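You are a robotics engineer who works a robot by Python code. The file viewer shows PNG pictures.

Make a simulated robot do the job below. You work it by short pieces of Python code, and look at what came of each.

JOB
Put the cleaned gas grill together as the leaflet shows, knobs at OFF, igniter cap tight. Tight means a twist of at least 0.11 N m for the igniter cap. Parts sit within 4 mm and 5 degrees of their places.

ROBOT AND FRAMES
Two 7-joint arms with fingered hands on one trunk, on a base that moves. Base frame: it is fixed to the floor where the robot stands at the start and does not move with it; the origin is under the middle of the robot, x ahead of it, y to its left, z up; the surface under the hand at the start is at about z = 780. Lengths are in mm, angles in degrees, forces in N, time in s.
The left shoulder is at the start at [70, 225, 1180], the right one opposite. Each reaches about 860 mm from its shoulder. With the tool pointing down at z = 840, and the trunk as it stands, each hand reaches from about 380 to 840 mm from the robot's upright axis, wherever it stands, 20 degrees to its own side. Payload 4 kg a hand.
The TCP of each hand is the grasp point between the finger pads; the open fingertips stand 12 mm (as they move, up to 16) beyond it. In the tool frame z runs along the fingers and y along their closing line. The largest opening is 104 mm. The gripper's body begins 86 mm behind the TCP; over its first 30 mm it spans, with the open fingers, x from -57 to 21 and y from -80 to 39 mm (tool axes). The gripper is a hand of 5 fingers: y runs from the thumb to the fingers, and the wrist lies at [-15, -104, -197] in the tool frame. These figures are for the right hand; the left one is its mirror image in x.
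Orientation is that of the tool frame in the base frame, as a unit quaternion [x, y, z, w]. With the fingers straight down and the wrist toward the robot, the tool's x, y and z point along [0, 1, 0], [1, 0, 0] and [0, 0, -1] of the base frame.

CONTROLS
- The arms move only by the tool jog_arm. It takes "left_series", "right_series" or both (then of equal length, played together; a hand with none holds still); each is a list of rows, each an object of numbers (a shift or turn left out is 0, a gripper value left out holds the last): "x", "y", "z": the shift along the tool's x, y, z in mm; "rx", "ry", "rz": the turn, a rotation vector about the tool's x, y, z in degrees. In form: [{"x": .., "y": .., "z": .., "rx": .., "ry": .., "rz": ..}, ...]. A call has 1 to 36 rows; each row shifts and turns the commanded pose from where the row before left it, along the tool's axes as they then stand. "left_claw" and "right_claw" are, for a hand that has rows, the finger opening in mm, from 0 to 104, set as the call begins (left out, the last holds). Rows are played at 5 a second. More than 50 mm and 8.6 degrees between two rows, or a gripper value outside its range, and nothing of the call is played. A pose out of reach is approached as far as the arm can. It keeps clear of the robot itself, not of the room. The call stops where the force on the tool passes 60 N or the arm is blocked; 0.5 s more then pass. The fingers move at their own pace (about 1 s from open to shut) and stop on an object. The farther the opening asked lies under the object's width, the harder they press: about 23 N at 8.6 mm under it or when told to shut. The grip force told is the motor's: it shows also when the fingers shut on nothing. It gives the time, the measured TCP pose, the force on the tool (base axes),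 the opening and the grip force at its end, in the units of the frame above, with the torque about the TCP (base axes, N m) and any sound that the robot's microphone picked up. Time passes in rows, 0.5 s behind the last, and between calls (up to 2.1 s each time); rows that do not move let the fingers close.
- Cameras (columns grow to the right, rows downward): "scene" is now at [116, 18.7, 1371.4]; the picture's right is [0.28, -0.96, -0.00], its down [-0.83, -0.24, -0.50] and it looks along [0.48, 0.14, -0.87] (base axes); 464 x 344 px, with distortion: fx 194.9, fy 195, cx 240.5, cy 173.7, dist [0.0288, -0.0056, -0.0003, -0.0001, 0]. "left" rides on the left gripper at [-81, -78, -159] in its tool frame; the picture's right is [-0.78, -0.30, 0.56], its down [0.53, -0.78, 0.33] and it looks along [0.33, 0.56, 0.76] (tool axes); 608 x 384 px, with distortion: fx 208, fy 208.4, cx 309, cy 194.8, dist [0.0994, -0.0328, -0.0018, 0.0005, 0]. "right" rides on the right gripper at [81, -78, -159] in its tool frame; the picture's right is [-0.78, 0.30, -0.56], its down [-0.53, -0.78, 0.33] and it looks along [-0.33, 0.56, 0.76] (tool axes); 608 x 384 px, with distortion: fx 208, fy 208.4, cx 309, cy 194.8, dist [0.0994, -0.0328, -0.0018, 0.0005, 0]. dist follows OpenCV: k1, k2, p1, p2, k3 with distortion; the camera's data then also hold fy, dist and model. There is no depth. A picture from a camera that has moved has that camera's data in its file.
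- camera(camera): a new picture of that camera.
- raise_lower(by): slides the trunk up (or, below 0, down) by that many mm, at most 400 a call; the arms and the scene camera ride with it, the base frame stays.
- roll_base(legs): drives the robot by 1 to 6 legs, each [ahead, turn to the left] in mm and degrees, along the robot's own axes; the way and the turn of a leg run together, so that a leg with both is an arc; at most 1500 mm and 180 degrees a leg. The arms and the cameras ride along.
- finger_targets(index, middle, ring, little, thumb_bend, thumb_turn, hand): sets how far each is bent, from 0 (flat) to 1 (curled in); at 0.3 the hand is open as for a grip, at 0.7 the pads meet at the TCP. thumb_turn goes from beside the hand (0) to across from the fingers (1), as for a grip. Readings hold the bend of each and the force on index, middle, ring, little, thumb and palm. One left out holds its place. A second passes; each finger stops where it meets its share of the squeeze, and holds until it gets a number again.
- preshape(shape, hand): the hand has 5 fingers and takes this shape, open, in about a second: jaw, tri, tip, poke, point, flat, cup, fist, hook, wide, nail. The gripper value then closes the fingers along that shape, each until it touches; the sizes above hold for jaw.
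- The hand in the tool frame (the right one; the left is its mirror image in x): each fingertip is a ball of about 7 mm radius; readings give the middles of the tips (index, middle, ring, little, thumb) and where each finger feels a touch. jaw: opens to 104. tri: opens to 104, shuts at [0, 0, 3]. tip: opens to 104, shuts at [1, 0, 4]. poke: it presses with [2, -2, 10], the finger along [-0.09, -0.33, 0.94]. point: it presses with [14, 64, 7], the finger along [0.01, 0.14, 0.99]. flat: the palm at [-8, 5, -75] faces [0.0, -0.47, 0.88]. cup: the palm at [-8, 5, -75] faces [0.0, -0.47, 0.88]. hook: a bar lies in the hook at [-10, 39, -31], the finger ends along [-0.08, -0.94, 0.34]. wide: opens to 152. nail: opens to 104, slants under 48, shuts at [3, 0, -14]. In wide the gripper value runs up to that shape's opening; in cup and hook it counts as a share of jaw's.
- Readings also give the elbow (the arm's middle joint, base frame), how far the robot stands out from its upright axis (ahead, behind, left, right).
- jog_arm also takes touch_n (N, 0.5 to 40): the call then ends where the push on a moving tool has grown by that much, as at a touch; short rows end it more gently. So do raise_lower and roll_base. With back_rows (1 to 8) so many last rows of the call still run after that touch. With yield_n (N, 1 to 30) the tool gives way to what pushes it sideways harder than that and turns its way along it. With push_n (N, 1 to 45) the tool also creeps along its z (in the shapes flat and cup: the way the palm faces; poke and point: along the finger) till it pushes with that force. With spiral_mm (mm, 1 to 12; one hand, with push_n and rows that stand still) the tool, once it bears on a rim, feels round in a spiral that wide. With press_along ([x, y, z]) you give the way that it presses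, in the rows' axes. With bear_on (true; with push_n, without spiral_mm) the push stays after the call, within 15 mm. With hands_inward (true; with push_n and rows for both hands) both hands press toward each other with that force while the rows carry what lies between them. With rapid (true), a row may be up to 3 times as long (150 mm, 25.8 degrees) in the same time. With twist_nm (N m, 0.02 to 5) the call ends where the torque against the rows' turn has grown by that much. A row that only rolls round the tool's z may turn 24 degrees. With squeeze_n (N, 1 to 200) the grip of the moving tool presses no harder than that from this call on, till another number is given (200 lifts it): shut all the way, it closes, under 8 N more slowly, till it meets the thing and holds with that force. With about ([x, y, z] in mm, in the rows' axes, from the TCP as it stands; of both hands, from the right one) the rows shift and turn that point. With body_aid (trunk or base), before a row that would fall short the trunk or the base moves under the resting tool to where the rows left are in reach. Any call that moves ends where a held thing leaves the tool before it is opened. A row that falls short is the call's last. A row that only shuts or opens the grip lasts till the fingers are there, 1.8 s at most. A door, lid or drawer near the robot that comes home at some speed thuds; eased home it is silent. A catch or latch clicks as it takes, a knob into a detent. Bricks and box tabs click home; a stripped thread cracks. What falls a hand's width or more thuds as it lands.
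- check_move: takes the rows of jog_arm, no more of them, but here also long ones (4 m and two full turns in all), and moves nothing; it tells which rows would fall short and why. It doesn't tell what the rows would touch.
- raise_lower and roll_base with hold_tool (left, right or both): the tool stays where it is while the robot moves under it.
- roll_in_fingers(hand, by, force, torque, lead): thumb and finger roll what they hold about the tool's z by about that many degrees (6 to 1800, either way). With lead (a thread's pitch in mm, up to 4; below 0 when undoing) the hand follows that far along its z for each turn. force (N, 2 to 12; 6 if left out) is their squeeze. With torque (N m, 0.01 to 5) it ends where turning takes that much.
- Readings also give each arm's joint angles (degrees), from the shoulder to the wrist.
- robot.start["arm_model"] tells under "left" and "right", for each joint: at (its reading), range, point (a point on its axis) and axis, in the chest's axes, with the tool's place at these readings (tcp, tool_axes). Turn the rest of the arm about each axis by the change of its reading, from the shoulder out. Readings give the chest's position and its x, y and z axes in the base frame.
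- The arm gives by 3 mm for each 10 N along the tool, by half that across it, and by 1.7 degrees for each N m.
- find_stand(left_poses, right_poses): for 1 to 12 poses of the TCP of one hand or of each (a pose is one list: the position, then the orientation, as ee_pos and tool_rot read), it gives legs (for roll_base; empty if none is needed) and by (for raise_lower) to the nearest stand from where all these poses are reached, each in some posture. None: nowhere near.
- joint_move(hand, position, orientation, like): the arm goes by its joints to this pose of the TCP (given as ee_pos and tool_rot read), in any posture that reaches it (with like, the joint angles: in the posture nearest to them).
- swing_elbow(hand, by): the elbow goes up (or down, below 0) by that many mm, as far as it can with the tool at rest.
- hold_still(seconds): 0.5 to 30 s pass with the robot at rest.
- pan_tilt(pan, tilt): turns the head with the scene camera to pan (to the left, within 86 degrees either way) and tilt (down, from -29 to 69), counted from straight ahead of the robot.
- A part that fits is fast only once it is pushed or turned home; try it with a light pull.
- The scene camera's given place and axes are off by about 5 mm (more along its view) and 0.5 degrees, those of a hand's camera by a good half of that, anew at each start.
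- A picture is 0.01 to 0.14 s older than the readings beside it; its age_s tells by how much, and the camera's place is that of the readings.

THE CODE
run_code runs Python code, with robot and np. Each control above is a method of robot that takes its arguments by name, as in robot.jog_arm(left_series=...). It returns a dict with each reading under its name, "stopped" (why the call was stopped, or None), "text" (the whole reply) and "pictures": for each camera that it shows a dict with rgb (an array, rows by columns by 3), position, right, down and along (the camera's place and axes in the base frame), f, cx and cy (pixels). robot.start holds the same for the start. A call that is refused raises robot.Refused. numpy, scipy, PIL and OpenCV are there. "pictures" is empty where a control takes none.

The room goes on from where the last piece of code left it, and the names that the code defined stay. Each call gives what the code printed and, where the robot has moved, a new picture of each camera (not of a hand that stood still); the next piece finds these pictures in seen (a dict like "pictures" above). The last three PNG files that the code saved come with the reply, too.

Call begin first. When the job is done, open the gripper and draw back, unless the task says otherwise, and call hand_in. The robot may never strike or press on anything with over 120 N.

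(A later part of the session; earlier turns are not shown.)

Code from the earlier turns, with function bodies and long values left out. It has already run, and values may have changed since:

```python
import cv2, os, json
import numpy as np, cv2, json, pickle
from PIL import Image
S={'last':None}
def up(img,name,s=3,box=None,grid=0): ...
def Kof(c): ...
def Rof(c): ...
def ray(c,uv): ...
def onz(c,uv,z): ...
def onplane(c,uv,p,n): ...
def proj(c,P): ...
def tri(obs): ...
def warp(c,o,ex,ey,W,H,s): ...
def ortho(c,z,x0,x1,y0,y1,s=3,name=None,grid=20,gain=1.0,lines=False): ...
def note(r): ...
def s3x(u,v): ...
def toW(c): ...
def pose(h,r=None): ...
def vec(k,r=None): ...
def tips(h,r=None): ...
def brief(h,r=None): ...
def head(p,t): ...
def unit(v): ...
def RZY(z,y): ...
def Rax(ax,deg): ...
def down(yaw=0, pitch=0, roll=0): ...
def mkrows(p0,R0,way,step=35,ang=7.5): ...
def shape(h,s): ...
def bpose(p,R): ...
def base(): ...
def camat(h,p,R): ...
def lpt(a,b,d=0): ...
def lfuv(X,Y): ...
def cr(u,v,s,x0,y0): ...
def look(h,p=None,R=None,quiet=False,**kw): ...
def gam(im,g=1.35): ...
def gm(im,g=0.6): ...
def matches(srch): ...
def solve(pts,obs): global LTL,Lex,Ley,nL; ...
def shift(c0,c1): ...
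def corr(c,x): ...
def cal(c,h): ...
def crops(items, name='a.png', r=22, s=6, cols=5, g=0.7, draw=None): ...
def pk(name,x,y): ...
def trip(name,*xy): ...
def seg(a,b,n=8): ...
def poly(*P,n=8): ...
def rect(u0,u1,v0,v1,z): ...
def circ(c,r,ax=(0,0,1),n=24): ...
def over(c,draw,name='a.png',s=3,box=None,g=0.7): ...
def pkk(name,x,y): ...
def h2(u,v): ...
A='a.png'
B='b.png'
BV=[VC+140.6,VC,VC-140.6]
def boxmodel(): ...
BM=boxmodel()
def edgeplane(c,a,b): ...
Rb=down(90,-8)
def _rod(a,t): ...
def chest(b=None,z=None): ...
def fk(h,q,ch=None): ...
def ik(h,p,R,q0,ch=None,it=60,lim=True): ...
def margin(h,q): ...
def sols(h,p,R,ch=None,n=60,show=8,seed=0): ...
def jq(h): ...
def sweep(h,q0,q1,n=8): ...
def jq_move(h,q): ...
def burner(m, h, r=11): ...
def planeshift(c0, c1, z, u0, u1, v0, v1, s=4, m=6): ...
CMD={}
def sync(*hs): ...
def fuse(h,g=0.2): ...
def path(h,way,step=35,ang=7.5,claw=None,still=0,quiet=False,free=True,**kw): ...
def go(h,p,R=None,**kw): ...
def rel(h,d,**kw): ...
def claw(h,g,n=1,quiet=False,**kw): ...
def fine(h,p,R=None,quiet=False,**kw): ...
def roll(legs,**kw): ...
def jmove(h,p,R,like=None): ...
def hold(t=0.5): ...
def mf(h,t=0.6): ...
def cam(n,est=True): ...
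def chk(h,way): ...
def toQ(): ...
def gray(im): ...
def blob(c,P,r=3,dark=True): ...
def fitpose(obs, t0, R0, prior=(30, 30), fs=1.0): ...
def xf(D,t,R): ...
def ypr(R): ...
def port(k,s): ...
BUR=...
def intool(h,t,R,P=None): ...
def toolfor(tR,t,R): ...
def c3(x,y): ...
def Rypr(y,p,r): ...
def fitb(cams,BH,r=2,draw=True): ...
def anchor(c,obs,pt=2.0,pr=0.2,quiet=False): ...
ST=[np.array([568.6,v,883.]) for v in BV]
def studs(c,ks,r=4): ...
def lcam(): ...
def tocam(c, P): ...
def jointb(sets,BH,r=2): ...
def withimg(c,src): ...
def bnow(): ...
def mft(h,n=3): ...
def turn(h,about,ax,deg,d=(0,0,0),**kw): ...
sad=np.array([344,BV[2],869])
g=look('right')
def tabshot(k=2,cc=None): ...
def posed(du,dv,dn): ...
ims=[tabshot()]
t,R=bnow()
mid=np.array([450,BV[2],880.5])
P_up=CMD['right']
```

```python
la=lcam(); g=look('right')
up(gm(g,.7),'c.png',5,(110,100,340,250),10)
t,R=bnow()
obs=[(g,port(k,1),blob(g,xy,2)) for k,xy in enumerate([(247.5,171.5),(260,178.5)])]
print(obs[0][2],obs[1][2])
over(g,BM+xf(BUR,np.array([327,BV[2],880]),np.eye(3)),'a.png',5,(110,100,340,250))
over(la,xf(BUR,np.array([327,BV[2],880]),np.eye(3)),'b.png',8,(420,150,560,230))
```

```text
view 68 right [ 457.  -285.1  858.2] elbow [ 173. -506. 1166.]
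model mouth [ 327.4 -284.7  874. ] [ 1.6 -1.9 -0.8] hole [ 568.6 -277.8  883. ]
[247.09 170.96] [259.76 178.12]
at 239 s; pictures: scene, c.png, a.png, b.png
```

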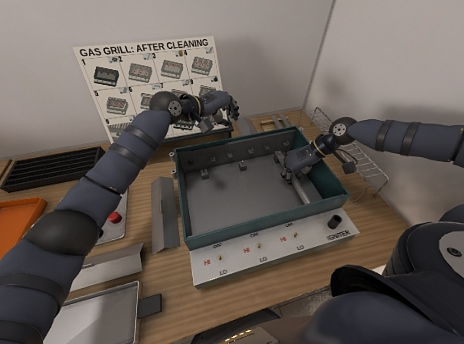

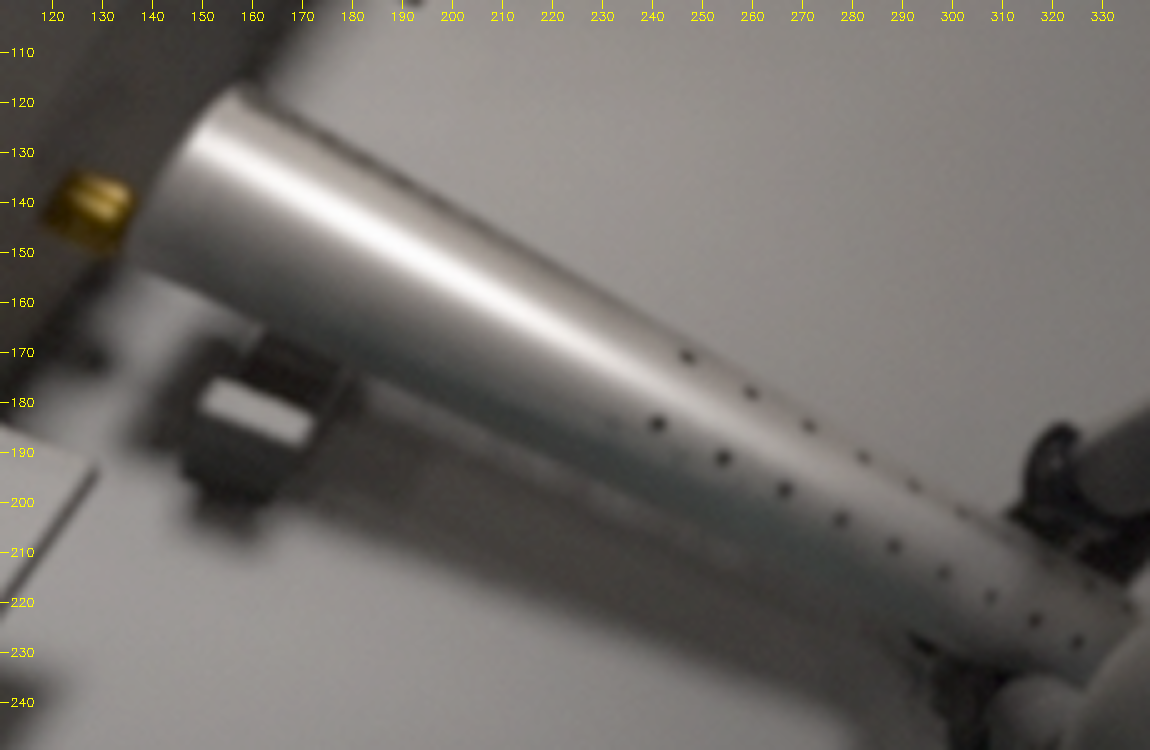

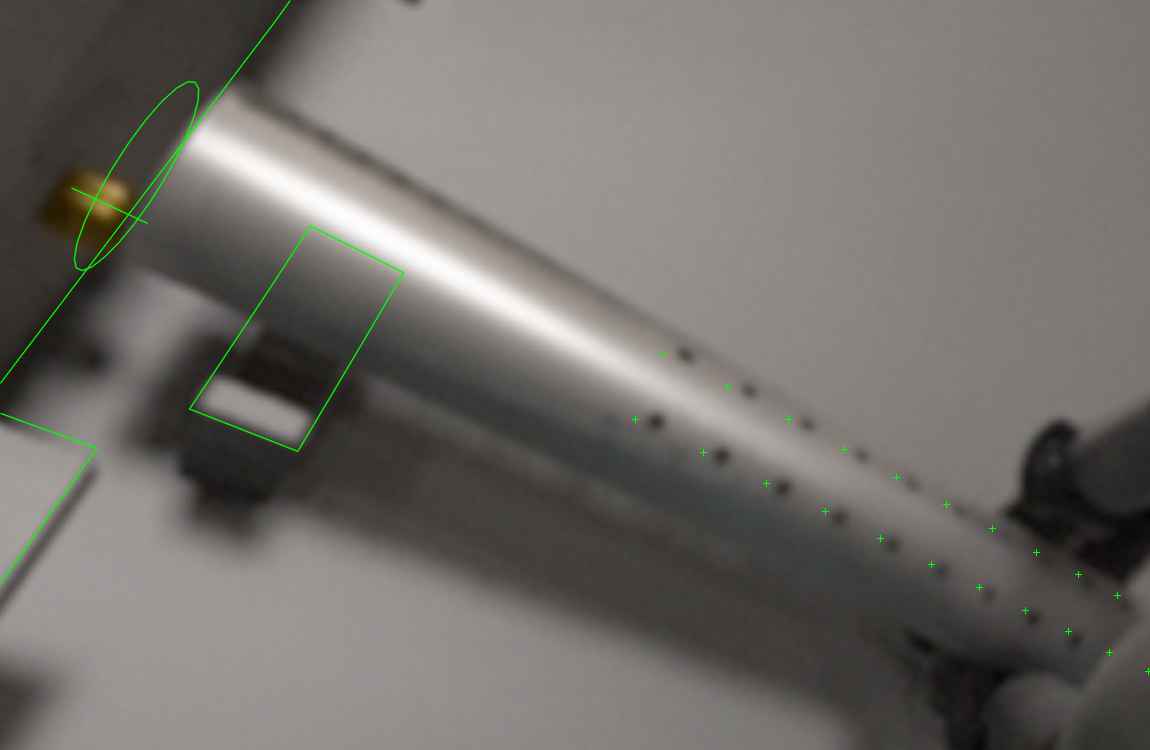

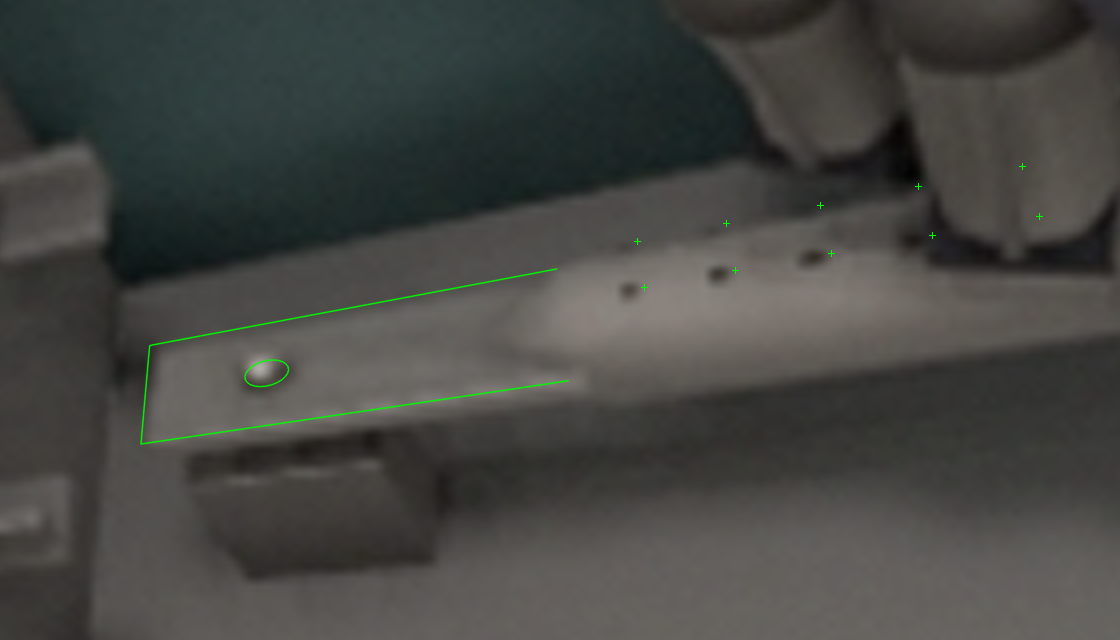

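```python
rel('right',[-0.3,-1,-8],step=2,touch_n=3,free=False)
mft('right',1); ims=[tabshot()]
for gp in (12,22,36):
    claw('right',gp,3,quiet=True); print(gp,S['last']['right_finger_gap'],S['last']['right_finger forces']); mft('right',1); ims.append(tabshot())
g=look('right')
Image.fromarray(np.vstack([np.hstack(ims[i:i+2]) for i in range(0,len(ims),2)])).save('b.png')
over(g,BM+xf(BUR,np.array([329,BV[2],869]),np.eye(3)),'a.png',4,(100,100,400,300))
```

```text
R t 240.2 stop: stopped in row 3 (right hand): the force on the tool changed by as much as was asked; the commanded pose now lies on the row's line, as far along as the tool got | p [ 457.7 -285.4  856.2] z [ 0.09 -0.04 -0.99] y [ 0.15  0.99 -0.03] F [ 2.4 -0.8 -0.7] T [-0.01  0.01 -0.06] gap 2.1 grip 16.0 ff [8.6, 2.3, 3.0, 0.1, 7.7, 0.0] elb [ 173. -506. 1166.]
   >> right_touch: [[10.5, 14.0, -19.7], [-7.3, 15.3, -15.7], [-28.7, 5.7, -37.8], -, [3.1, -7.0, -20.0]] | right joints allow a turn about the tool's z of: [30.0, -150.0] | stopped in row 3 (right hand): the force on the tool changed by as much as was asked; the commanded pose now lies on the row's line, as far along as the tool got
  F [ 3.67 -0.06 -1.4 ] T [-0.    0.03 -0.03] p [ 457.7 -285.2  856.3] cmd [ 457.7 -285.4  856.2]
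12 9.1 [0.2, 0.8, 0.1, 0.0, 1.1, 0.1]
  F [-0.55 -0.48 -1.06] T [0.   0.01 0.02] p [ 457.8 -285.2  855.4] cmd [ 457.7 -285.4  856.2]
22 22.4 [0.0, 0.0, 0.0, 0.0, 0.0, 0.0]
  F [ 0.07 -0.25 -0.1 ] T [0.02 0.01 0.01] p [ 457.6 -285.   855.8] cmd [ 457.7 -285.4  856.2]
36 36.1 [0.1, 0.1, 0.1, 0.1, 0.0, 0.1]
  F [-0.49  0.01  0.24] T [-0.01  0.01  0.  ] p [ 457.6 -285.   855.8] cmd [ 457.7 -285.4  856.2]
view 73 right [ 457.7 -285.   855.8] elbow [ 173. -506. 1166.]
at 250 s; pictures: scene, right, b.png, a.png
```

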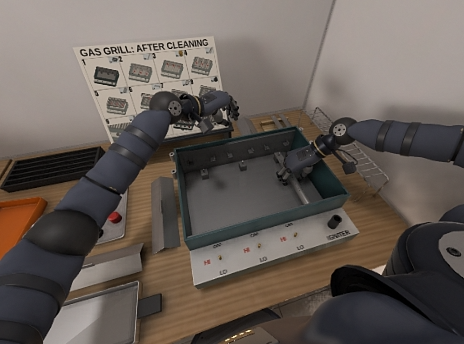

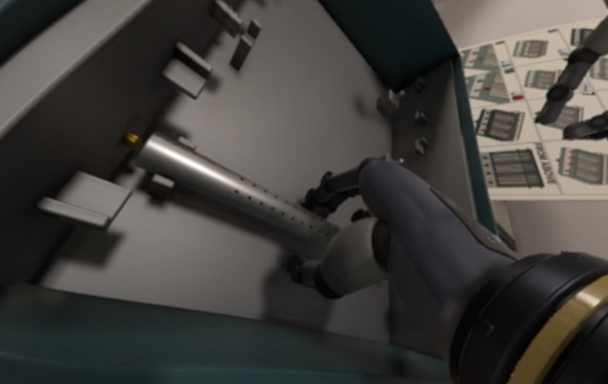

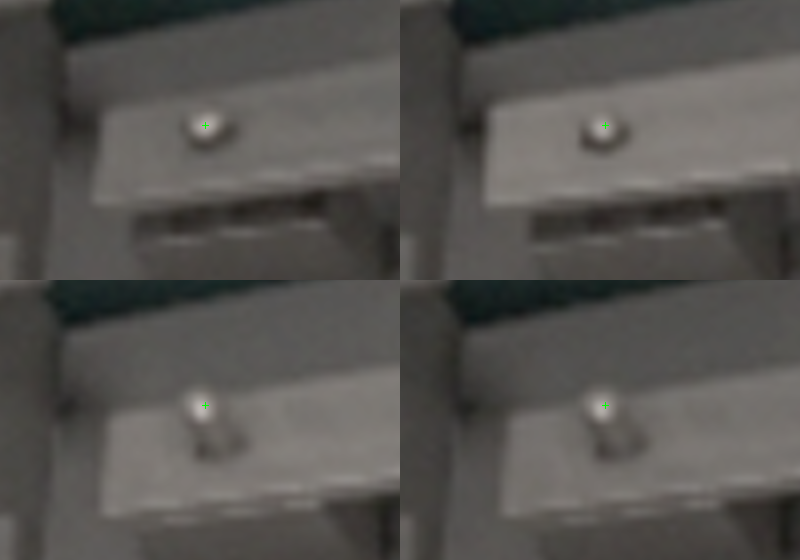

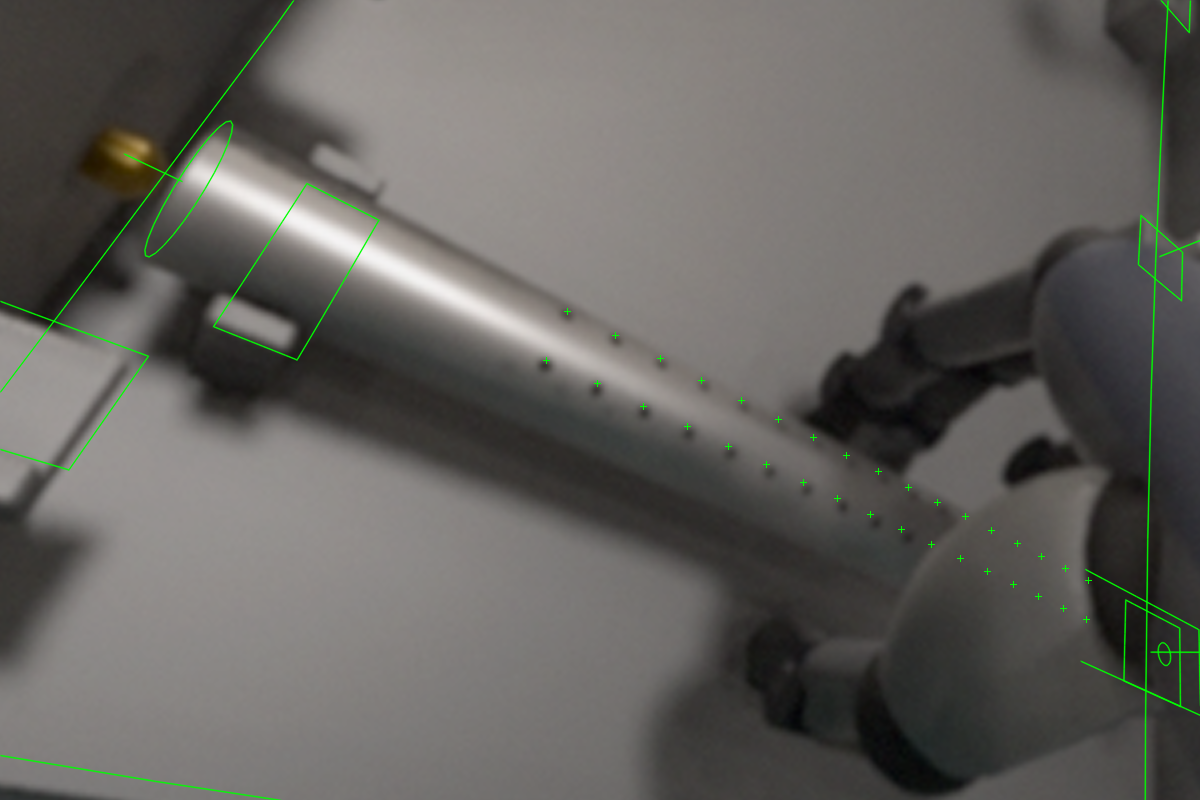

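```python
rel('right',[0,0,50],step=10,touch_n=3); go('right',[470,-230,1010],Rb,step=25,quiet=True)
la=lcam(); la['rgb']=np.mean([cam('left')['rgb'].astype(float) for i in range(4)],0).astype(np.uint8)
HOLE=np.array([240.,0,1.]); 
def port(k,s): return np.array([50.5+9.1*k,4.85*s,9.9])
BUR=[circ([0,0,0],11,[1,0,0]),circ(HOLE,3),poly([205,12,1],[257,12,1],[257,-12,1],[205,-12,1])]+[[port(k,s)] for k in range(17) for s in (1,-1)]
over(la,xf(BUR,np.array([328.6,BV[2],869]),np.eye(3)),'b.png',8,(420,150,560,230))
g=look('right'); over(g,xf(BUR,np.array([328.6,BV[2],869]),np.eye(3)),'a.png',4,(60,180,400,384))
```

```text
R t 252.2 stop: None | p [ 456.9 -285.5  905.2] z [ 0.09 -0.04 -0.99] y [ 0.15  0.99 -0.03] F [-0.9 -0.4  0.5] T [-0.02 -0.01 -0.02] gap 36.1 grip 0.0 ff [0.0, 0.1, 0.1, 0.0, 0.0, 0.0] elb [ 165. -510. 1176.]
   >> right joints allow a turn about the tool's z of: [190.0, -150.0]
view 75 right [ 471.3 -229.5 1010.6] elbow [ 235. -484. 1178.]
at 255 s; pictures: scene, right, b.png, a.png
```

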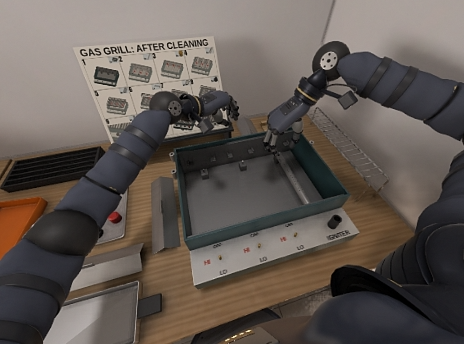

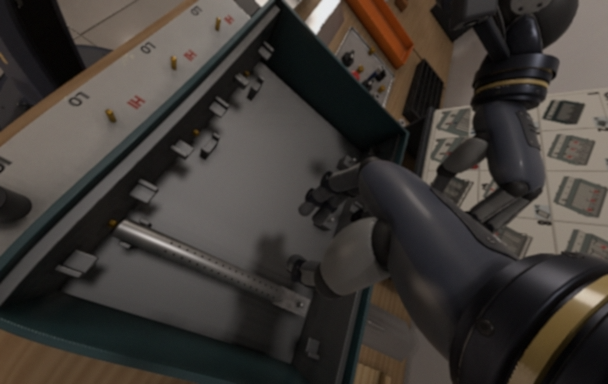

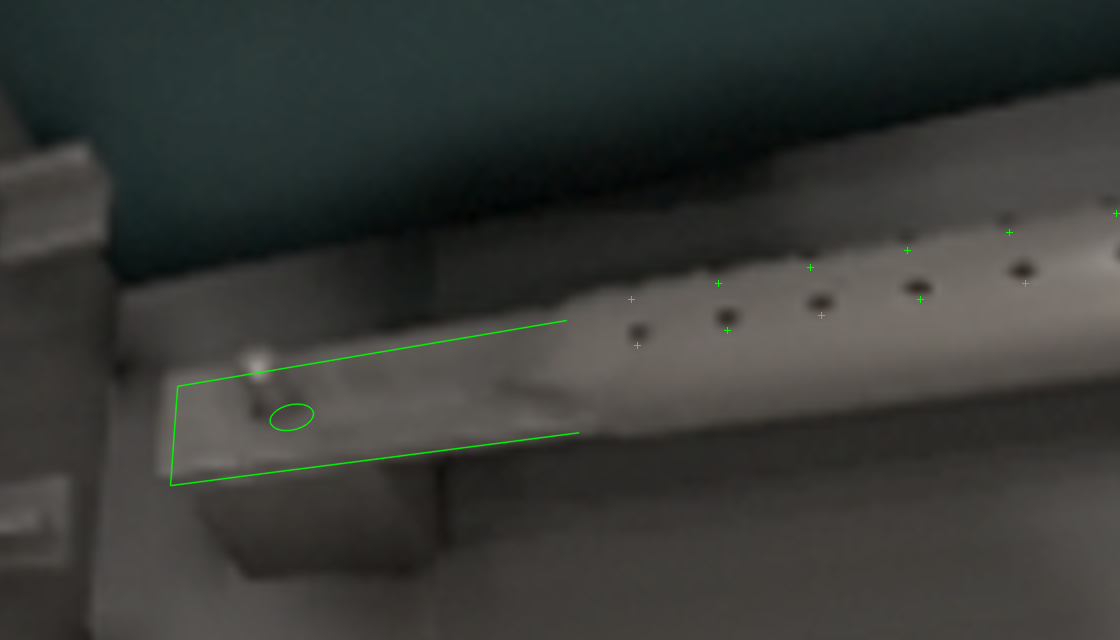

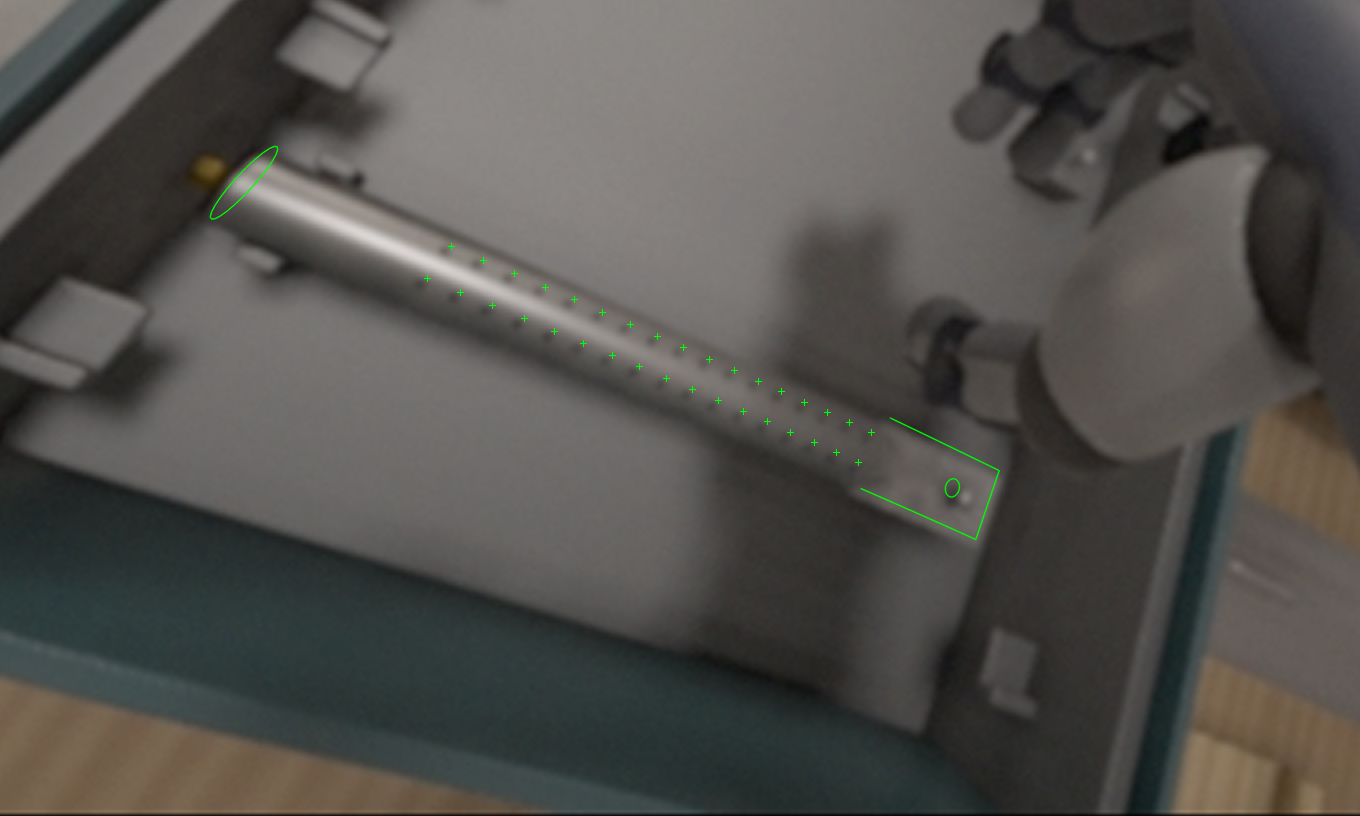

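```python
path('left',[([520,60,1080],down(-55,20)),([380,330,1090],down(-45,10))],quiet=True)
go('right',[480,-160,1040],Rb,quiet=True)
roll([[0,-20-base()[2]]],hold_tool='right')
roll([[135,0]],hold_tool='right')
go('right',[640,-230,1040],Rb,quiet=True)
roll([[0,25-base()[2]]],hold_tool='right')
go('right',[760,-390,1000],Rb); print(jq('right'))
b=look('right',[770,-402,860],Rb,claw=30)
ortho(b,805,620,920,-480,-300,4,'a.png',gain=1.4)
```

```text
base [-22.61  18.21 -20.3 ] None chest z 1180.9 [] elbows [ 306.  483. 1149.] [ 235. -404. 1201.]
base [106.56 -26.56 -20.8 ] None chest z 1178.9 [] elbows [ 436.  433. 1142.] [ 326. -497. 1202.]
base [105.14 -26.03  25.8 ] None chest z 1181.0 [] elbows [   2.  530. 1145.] [ 417. -493. 1187.]
R t 279.6 stop: None | p [ 761.7 -389.8 1001.7] z [ 0.   -0.13 -0.99] y [-0.    0.99 -0.13] F [-0.3  0.6 -0.4] T [-0.02 -0.01  0.01] gap 36.1 grip 0.1 ff [0.0, 0.0, 0.1, 0.0, 0.0, 0.0] elb [ 470. -460. 1176.]
   >> right joints allow a turn about the tool's z of: [170.0, -40.0]
[ 81.2  81.6 -72.5  58.9 113.6 -94.9 -84.7]
view 76 right [ 765.5 -401.9  859. ] elbow [ 483. -446. 1145.]
at 282 s; pictures: scene, right, left, a.png
```

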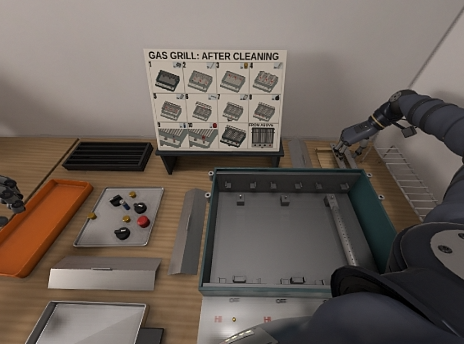

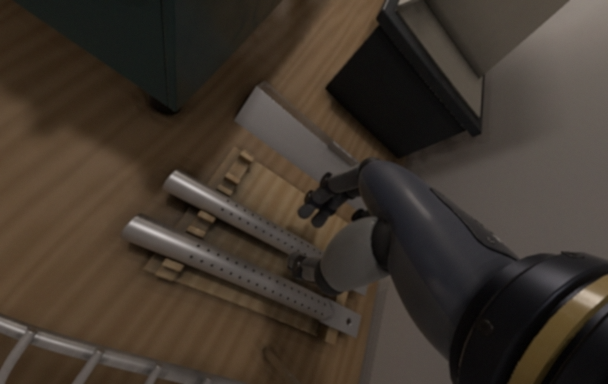

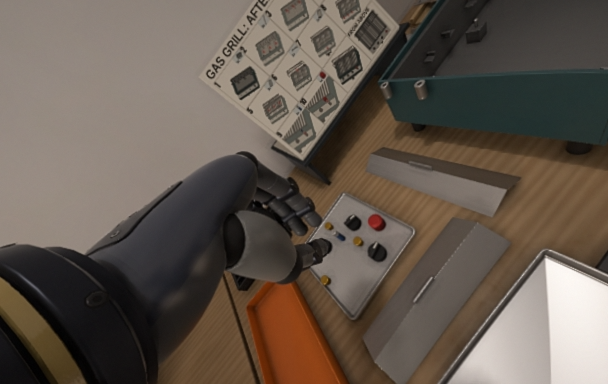

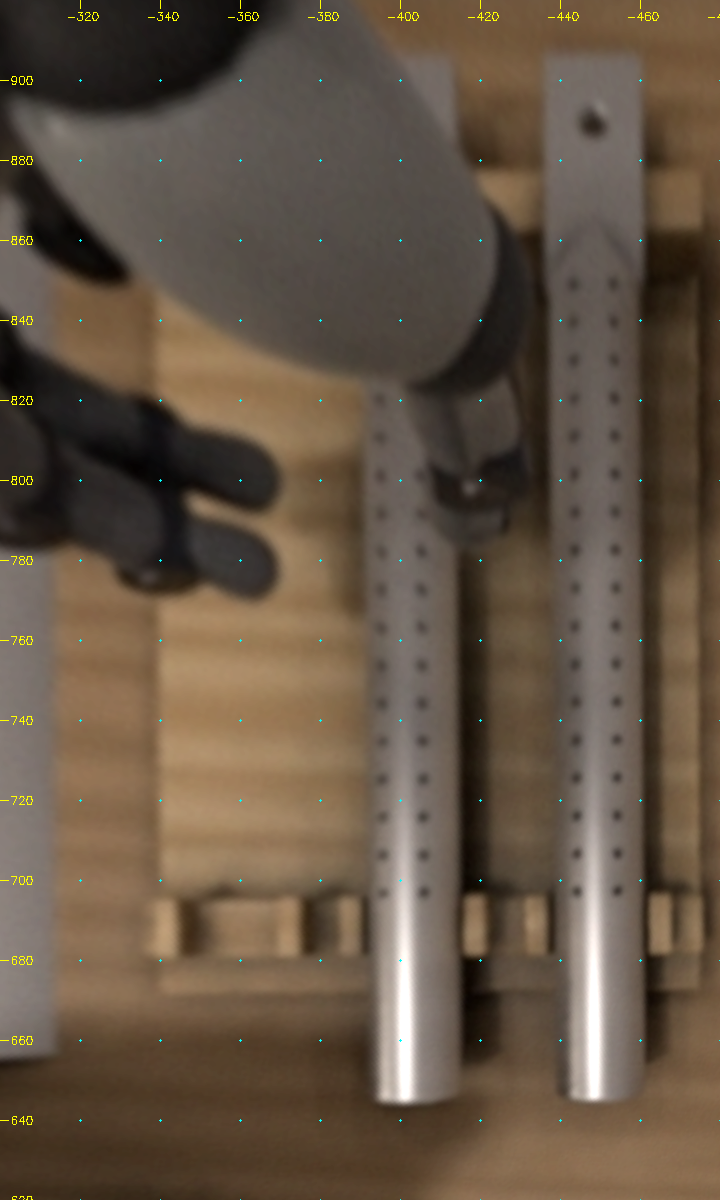

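```python
go('right',[770,-402.6,830],Rb,claw=29,still=1,quiet=True)
go('right',[770,-402.6,806.5],Rb,step=8,touch_n=4)
r=claw('right',0,7,squeeze_n=9); print(r['right_fingertips'])
rel('right',[0,0,30],step=8); hold(3); brief('right'); print(S['last']['right_fingertips'])
```

```text
R t 283.8 stop: None | p [ 770.7 -403.1  805.4] z [ 0.   -0.14 -0.99] y [-0.    0.99 -0.14] F [0.2 0.6 0.7] T [ 0.01  0.03 -0.02] gap 29.0 grip 0.1 ff [0.1, 0.0, 0.0, 0.0, 0.0, 0.0] elb [ 498. -428. 1119.]
   >> right joints allow a turn about the tool's z of: [50.0, -20.0]
R t 285.8 stop: None | p [ 770.9 -403.4  805.6] z [ 0.   -0.14 -0.99] y [-0.    0.99 -0.14] F [-0.4 -0.1 -0.2] T [-0.   -0.05  0.03] gap 18.1 grip 8.5 ff [3.9, 4.0, 0.0, 0.0, 8.1, 0.0] elb [ 498. -428. 1119.]
   >> left_mean force: [-0.03, -0.16, -0.05] | right_mean force: [0.03, 0.05, 0.27] | right_touch: [[7.8, 11.9, 2.1], [-8.0, 11.4, 1.8], -, -, [-0.4, -10.1, 2.0]] | right joints allow a turn about the tool's z of: [50.0, -20.0]
[[7.4, 16.2, 3.2], [-8.7, 15.4, 3.0], [-24.8, -6.6, -64.2], [-36.9, -7.1, -69.2], [0.2, -16.3, 3.0]]
R t 287.2 stop: None | p [ 771.5 -402.6  835.4] z [ 0.   -0.14 -0.99] y [-0.    0.99 -0.14] F [-0.2 -0.3 -0.5] T [ 0.02 -0.02  0.01] gap 18.1 grip 9.6 ff [4.0, 4.0, 0.0, 0.0, 8.0, 0.0] elb [ 492. -437. 1133.]
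   >> right_touch: [[7.9, 12.2, 2.4], [-8.0, 10.6, 2.2], -, -, [0.0, -10.4, 2.3]] | right joints allow a turn about the tool's z of: [60.0, -30.0]
R t 290.2 stop: None | p [ 770.7 -402.8  835.7] z [ 0.   -0.14 -0.99] y [-0.    0.99 -0.14] F [-0.3 -0.4 -1.5] T [ 0.01 -0.02 -0.01] gap 17.5 grip 8.9 ff [3.9, 4.2, 0.0, 0.0, 8.1, 0.0] elb [ 491. -438. 1134.]
   >> left_mean force: [0.02, -0.02, -0.07] | right_mean force: [-0.07, -0.22, -1.37] | right_touch: [[9.1, 10.8, 2.3], [-8.8, 10.8, 1.9], -, -, [-0.7, -11.0, 2.4]]
[[9.0, 15.5, 3.1], [-8.7, 15.1, 4.2], [-24.9, -3.8, -65.7], [-36.6, -5.1, -70.9], [0.0, -16.0, 3.4]]
at 290 s; pictures: scene, right
```

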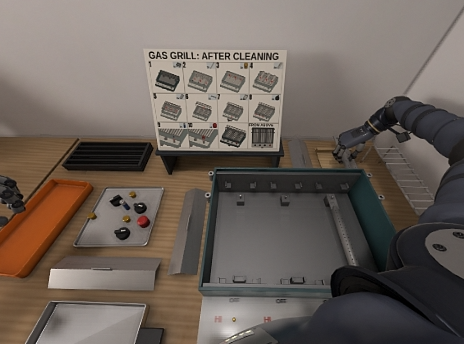

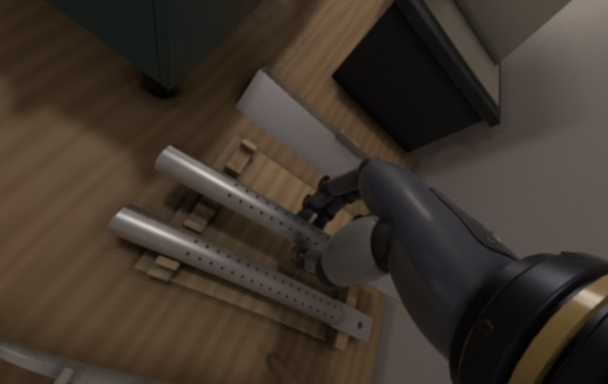

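```python
BH0=intool('right',np.array([647.5,-403.4,806]),Rypr(0.3,0,0),(np.array([770.5,-402.8,806]),Rb))
path('right',[([765,-402,1030],Rb),([620,-200,1040],Rb)],step=30,quiet=True)
roll([[0,-12-base()[2]]],hold_tool='right')
go('right',[452,-140,990],Rb,step=25)
Ro=down(-60,12)
chk('left',[([560,100,1060],Ro),([650,-30,990],Ro)])
path('left',[([560,100,1060],Ro),([650,-30,990],Ro)])
l=look('left'); LA=anchor(l,studs(l,(0,1)))
BH=BH0
go('right',[452,-140,905],Rb,step=15,touch_n=3)
la=lcam(); g=look('right'); t,R=bnow()
over(g,xf(BUR,t,R),'a.png',4,(110,110,420,310)); over(la,xf(BUR,t,R)+[[s] for s in ST],'b.png',4,(330,60,608,330))
```

```text
base [107.75 -23.14 -13.1 ] None chest z 1181.6 ['right_touch: [[8.3, 11.9, 1.7], [-9.2, 11.0, 3.2], -, -, [-0.1, -10.2, 1.7]]'] elbows [ 370.  473. 1143.] [ 390. -455. 1163.]
R t 302.5 stop: None | p [ 450.7 -140.5  989.4] z [ 0.   -0.14 -0.99] y [-0.    0.99 -0.14] F [-0.5  0.5 -2. ] T [0.03 0.01 0.  ] gap 16.8 grip 8.8 ff [4.6, 3.3, 0.0, 0.0, 8.0, 0.1] elb [ 349. -495. 1130.]
   >> right_touch: [[9.2, 11.9, 1.7], [-8.7, 11.0, 1.1], -, -, [0.0, -10.4, 2.1]] | right joints allow a turn about the tool's z of: [160.0, -170.0]
every row is in reach
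L t 304.3 stop: None | p [648.3 -30.7 990.7] z [ 0.11 -0.18 -0.98] y [ 0.48 -0.85  0.21] F [ 1.  -0.3  0.5] T [0.   0.   0.02] gap 9.6 grip 0.0 ff [0.0, 0.0, 0.1, 0.0, 0.0, 0.0] elb [ 466.  364. 1049.]
   >> right_touch: [[10.5, 12.1, 2.5], [-7.9, 10.6, 2.0], -, -, [-0.2, -10.3, 1.5]] | left joints allow a turn about the tool's z of: [190.0, -150.0]
view 77 left [647.9 -30.2 991. ] elbow [ 469.  362. 1052.]
anchor [ 0.91 -0.72  0.28  0.07  0.07  0.04] [-0.  -0.   0.1  0. ]
R t 308.6 stop: None | p [ 452.6 -141.   904.8] z [-0.   -0.15 -0.99] y [-0.    0.99 -0.15] F [-0.2 -0.1 -2. ] T [0. 0. 0.] gap 16.8 grip 8.9 ff [4.5, 2.9, 0.0, 0.1, 7.4, 0.0] elb [ 335. -497. 1090.]
   >> right_touch: [[9.7, 12.5, 1.6], [-8.2, 10.5, 1.7], -, -, [0.4, -9.6, 1.4]] | right joints allow a turn about the tool's z of: [160.0, -180.0]
view 79 right [ 452.7 -141.   905.2] elbow [ 336. -501. 1090.]
model mouth [ 329.1 -140.8  905. ] [ 0.3  0.  -0.1] hole [ 569.1 -139.5  905.9]
at 310 s; pictures: scene, right, left, a.png, b.png
```

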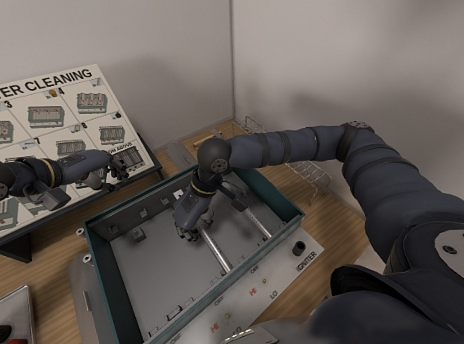

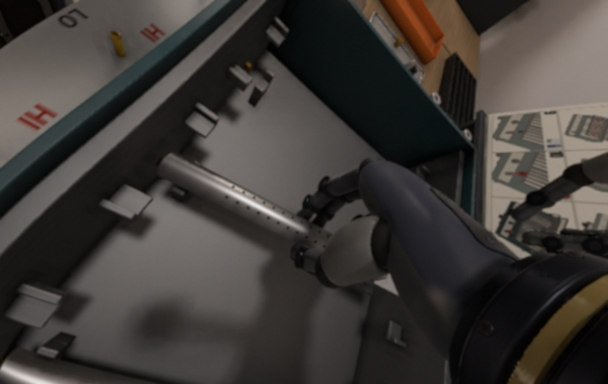

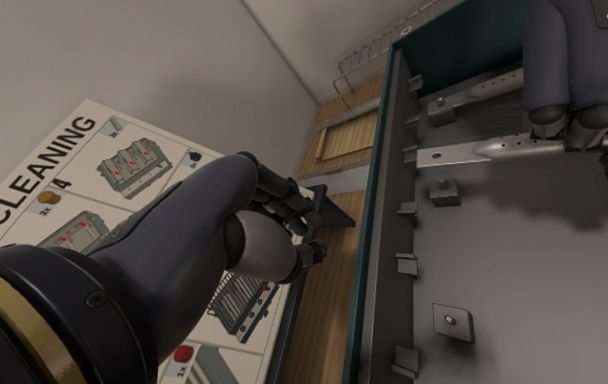

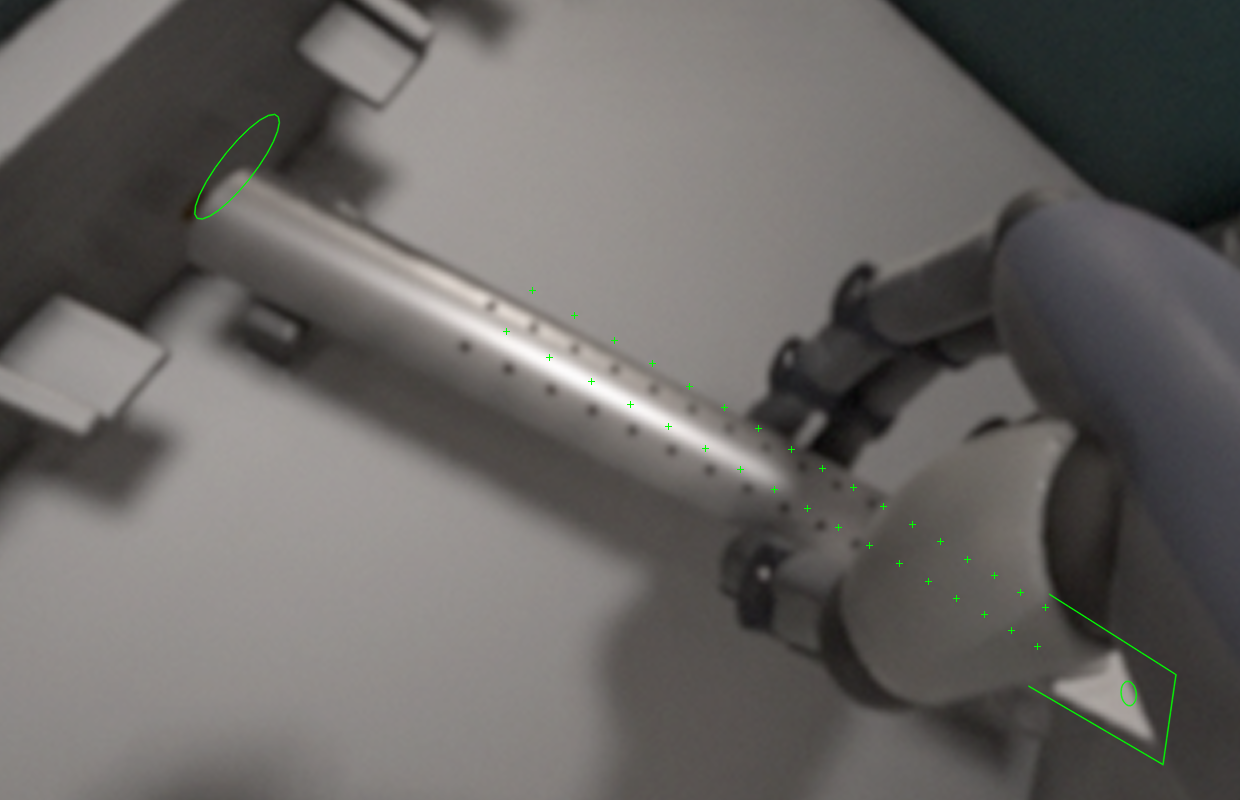

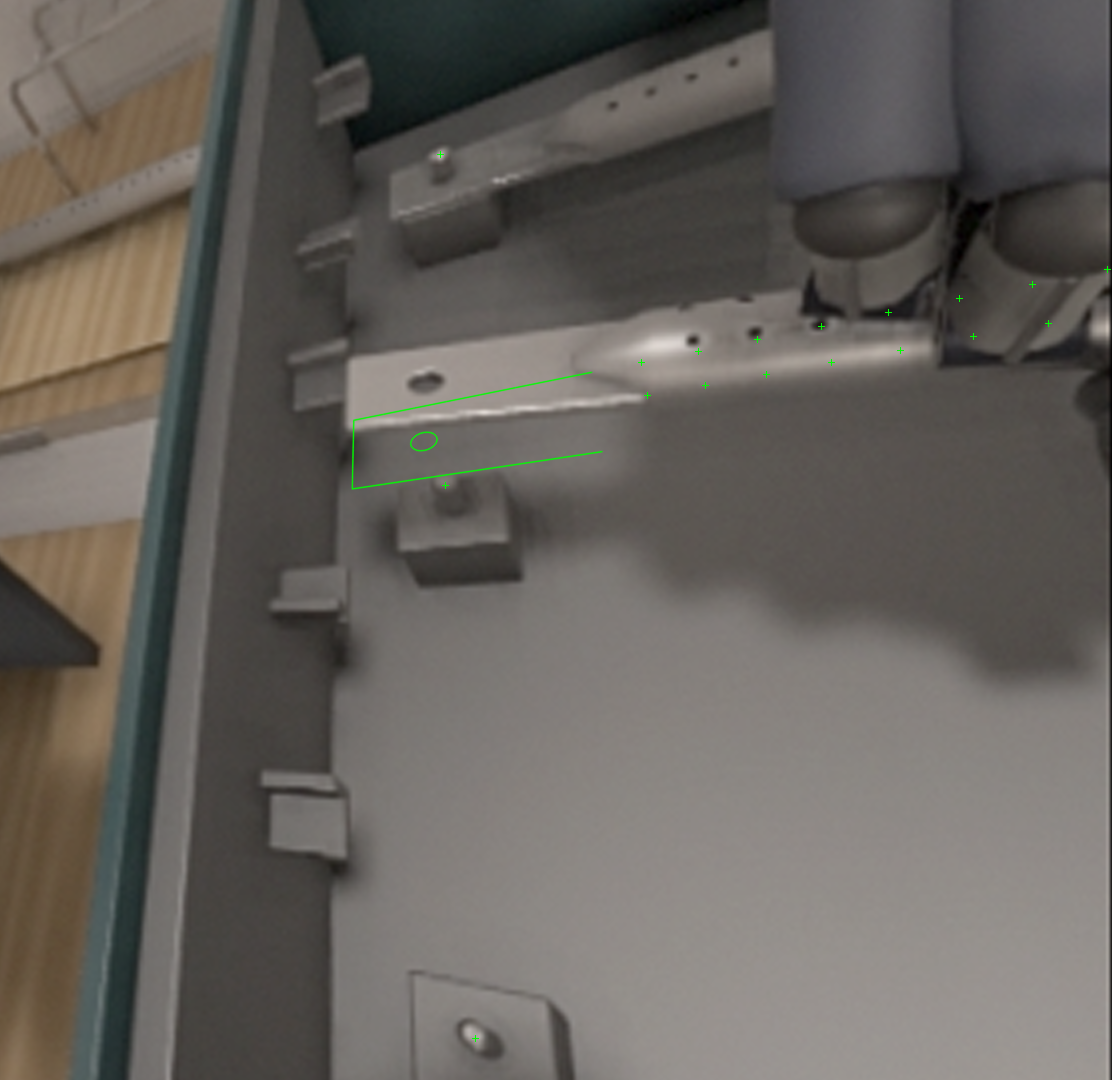

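```python
def ob(name,m,x,y,r=1):
    c,uv=pk(name,x,y); return (c,m,blob(c,uv,r))
obs=[ob(A,port(k,1),*xy) for k,xy in enumerate([(491,306),(534,328),(575,349),(615,369),(654,388)])]+[ob(A,port(k,-1),*xy) for k,xy in enumerate([(465,347),(509,368),(551,389),(593,410),(632,430),(671,450),(710,469),(747,488),(784,507),(821,525)])]
obs+=[ob(B,HOLE,426,381)]*2+[ob(B,port(16,1),693,341),ob(B,port(15,1),755,332),ob(B,port(14,1),820,323)]
t,R,e=fitpose(obs,t,R); print(t,ypr(R),e,'hole',t+R@HOLE)
BH=intool('right',t,R)
over(g,xf(BUR,t,R),'a.png',4,(110,110,420,310))
```

```text
[ 328.31 -143.5   880.18] [  1.   -11.86   3.01] [0.2 0.4 0.5 0.5 0.5 0.9 0.6 0.5 0.4 0.3 0.2 0.4 0.6 0.8 0.9 0.1 0.1 1.4 1.2 1.1] hole [ 562.94 -139.45  930.49]
at 310 s; pictures: a.png
```

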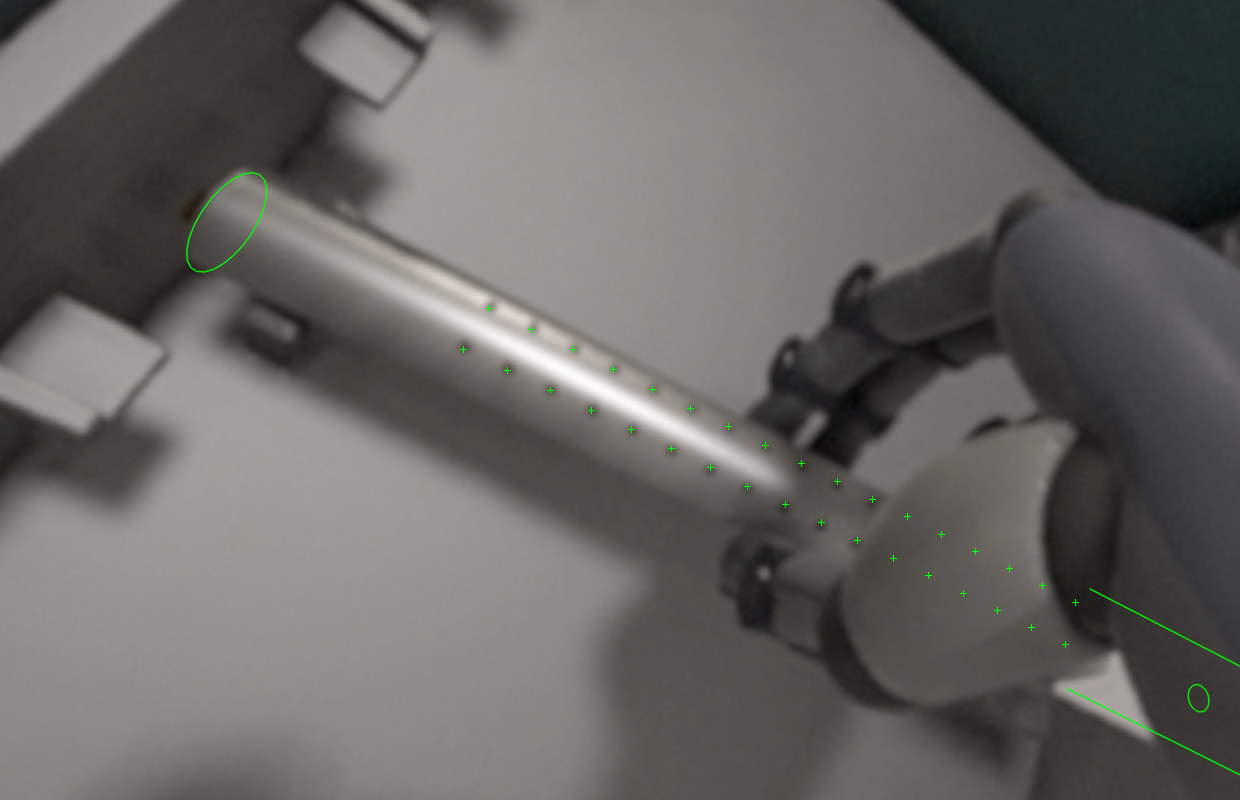

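```python
def bto(hole,Rt,**kw):
    p,Q=toolfor(BH,np.array(hole,float)-Rt@HOLE,Rt); return go('right',p,Q,**kw)
def bmeas(k,r=3):
    global BH
    la=lcam(); g=look('right',quiet=True); t,R=fitb([la,g],BH,r); BH=intool('right',t,R)
    uv=proj(la,ST[k]); x,y=int(uv[0]),int(uv[1])
    a=over(la,xf(BUR,t,R)+[seg(ST[k]-[0,0,16],ST[k]+[0,0,10],2)],'b.png',8,(x-30,y-30,x+90,y+25)); b=over(g,xf(BUR,t,R),'a.png',3,(110,120,430,310))
    Image.fromarray(np.vstack([a,b])).save('b.png'); os.remove('a.png'); return t,R
rel('right',[3,1.5,4],quiet=True,squeeze_n=11,claw=0)
bto([569.5,BV[1],896],Rypr(0,0,0),step=6,ang=3,touch_n=3)
t,R=bmeas(1)
```

```text
R t 311.8 stop: None | p [ 455.  -139.2  894.9] z [-0.2  -0.19 -0.96] y [-0.01  0.98 -0.19] F [-0.1  0.1 -2.2] T [-0.03 -0.02  0.01] gap 17.4 grip 11.3 ff [5.4, 3.8, 0.1, 0.1, 8.9, 0.1] elb [ 356. -470. 1085.]
   >> right_touch: [[9.4, 10.7, 1.9], [-8.5, 10.9, 2.3], -, -, [-0.3, -10.0, 1.2]] | right joints allow a turn about the tool's z of: [180.0, -160.0]
mouth [ 331.8 -139.4  896.2] ypr [ 0.5  0.4 -0.1] hole [ 571.8 -137.3  895.3] [2.5 3.8 3.9 7.2 0.9 0.6 0.4 0.4 0.4 0.4 0.4 0.2 0.2 0.3 0.2 0.1]
at 313 s; pictures: scene, right, b.png
```

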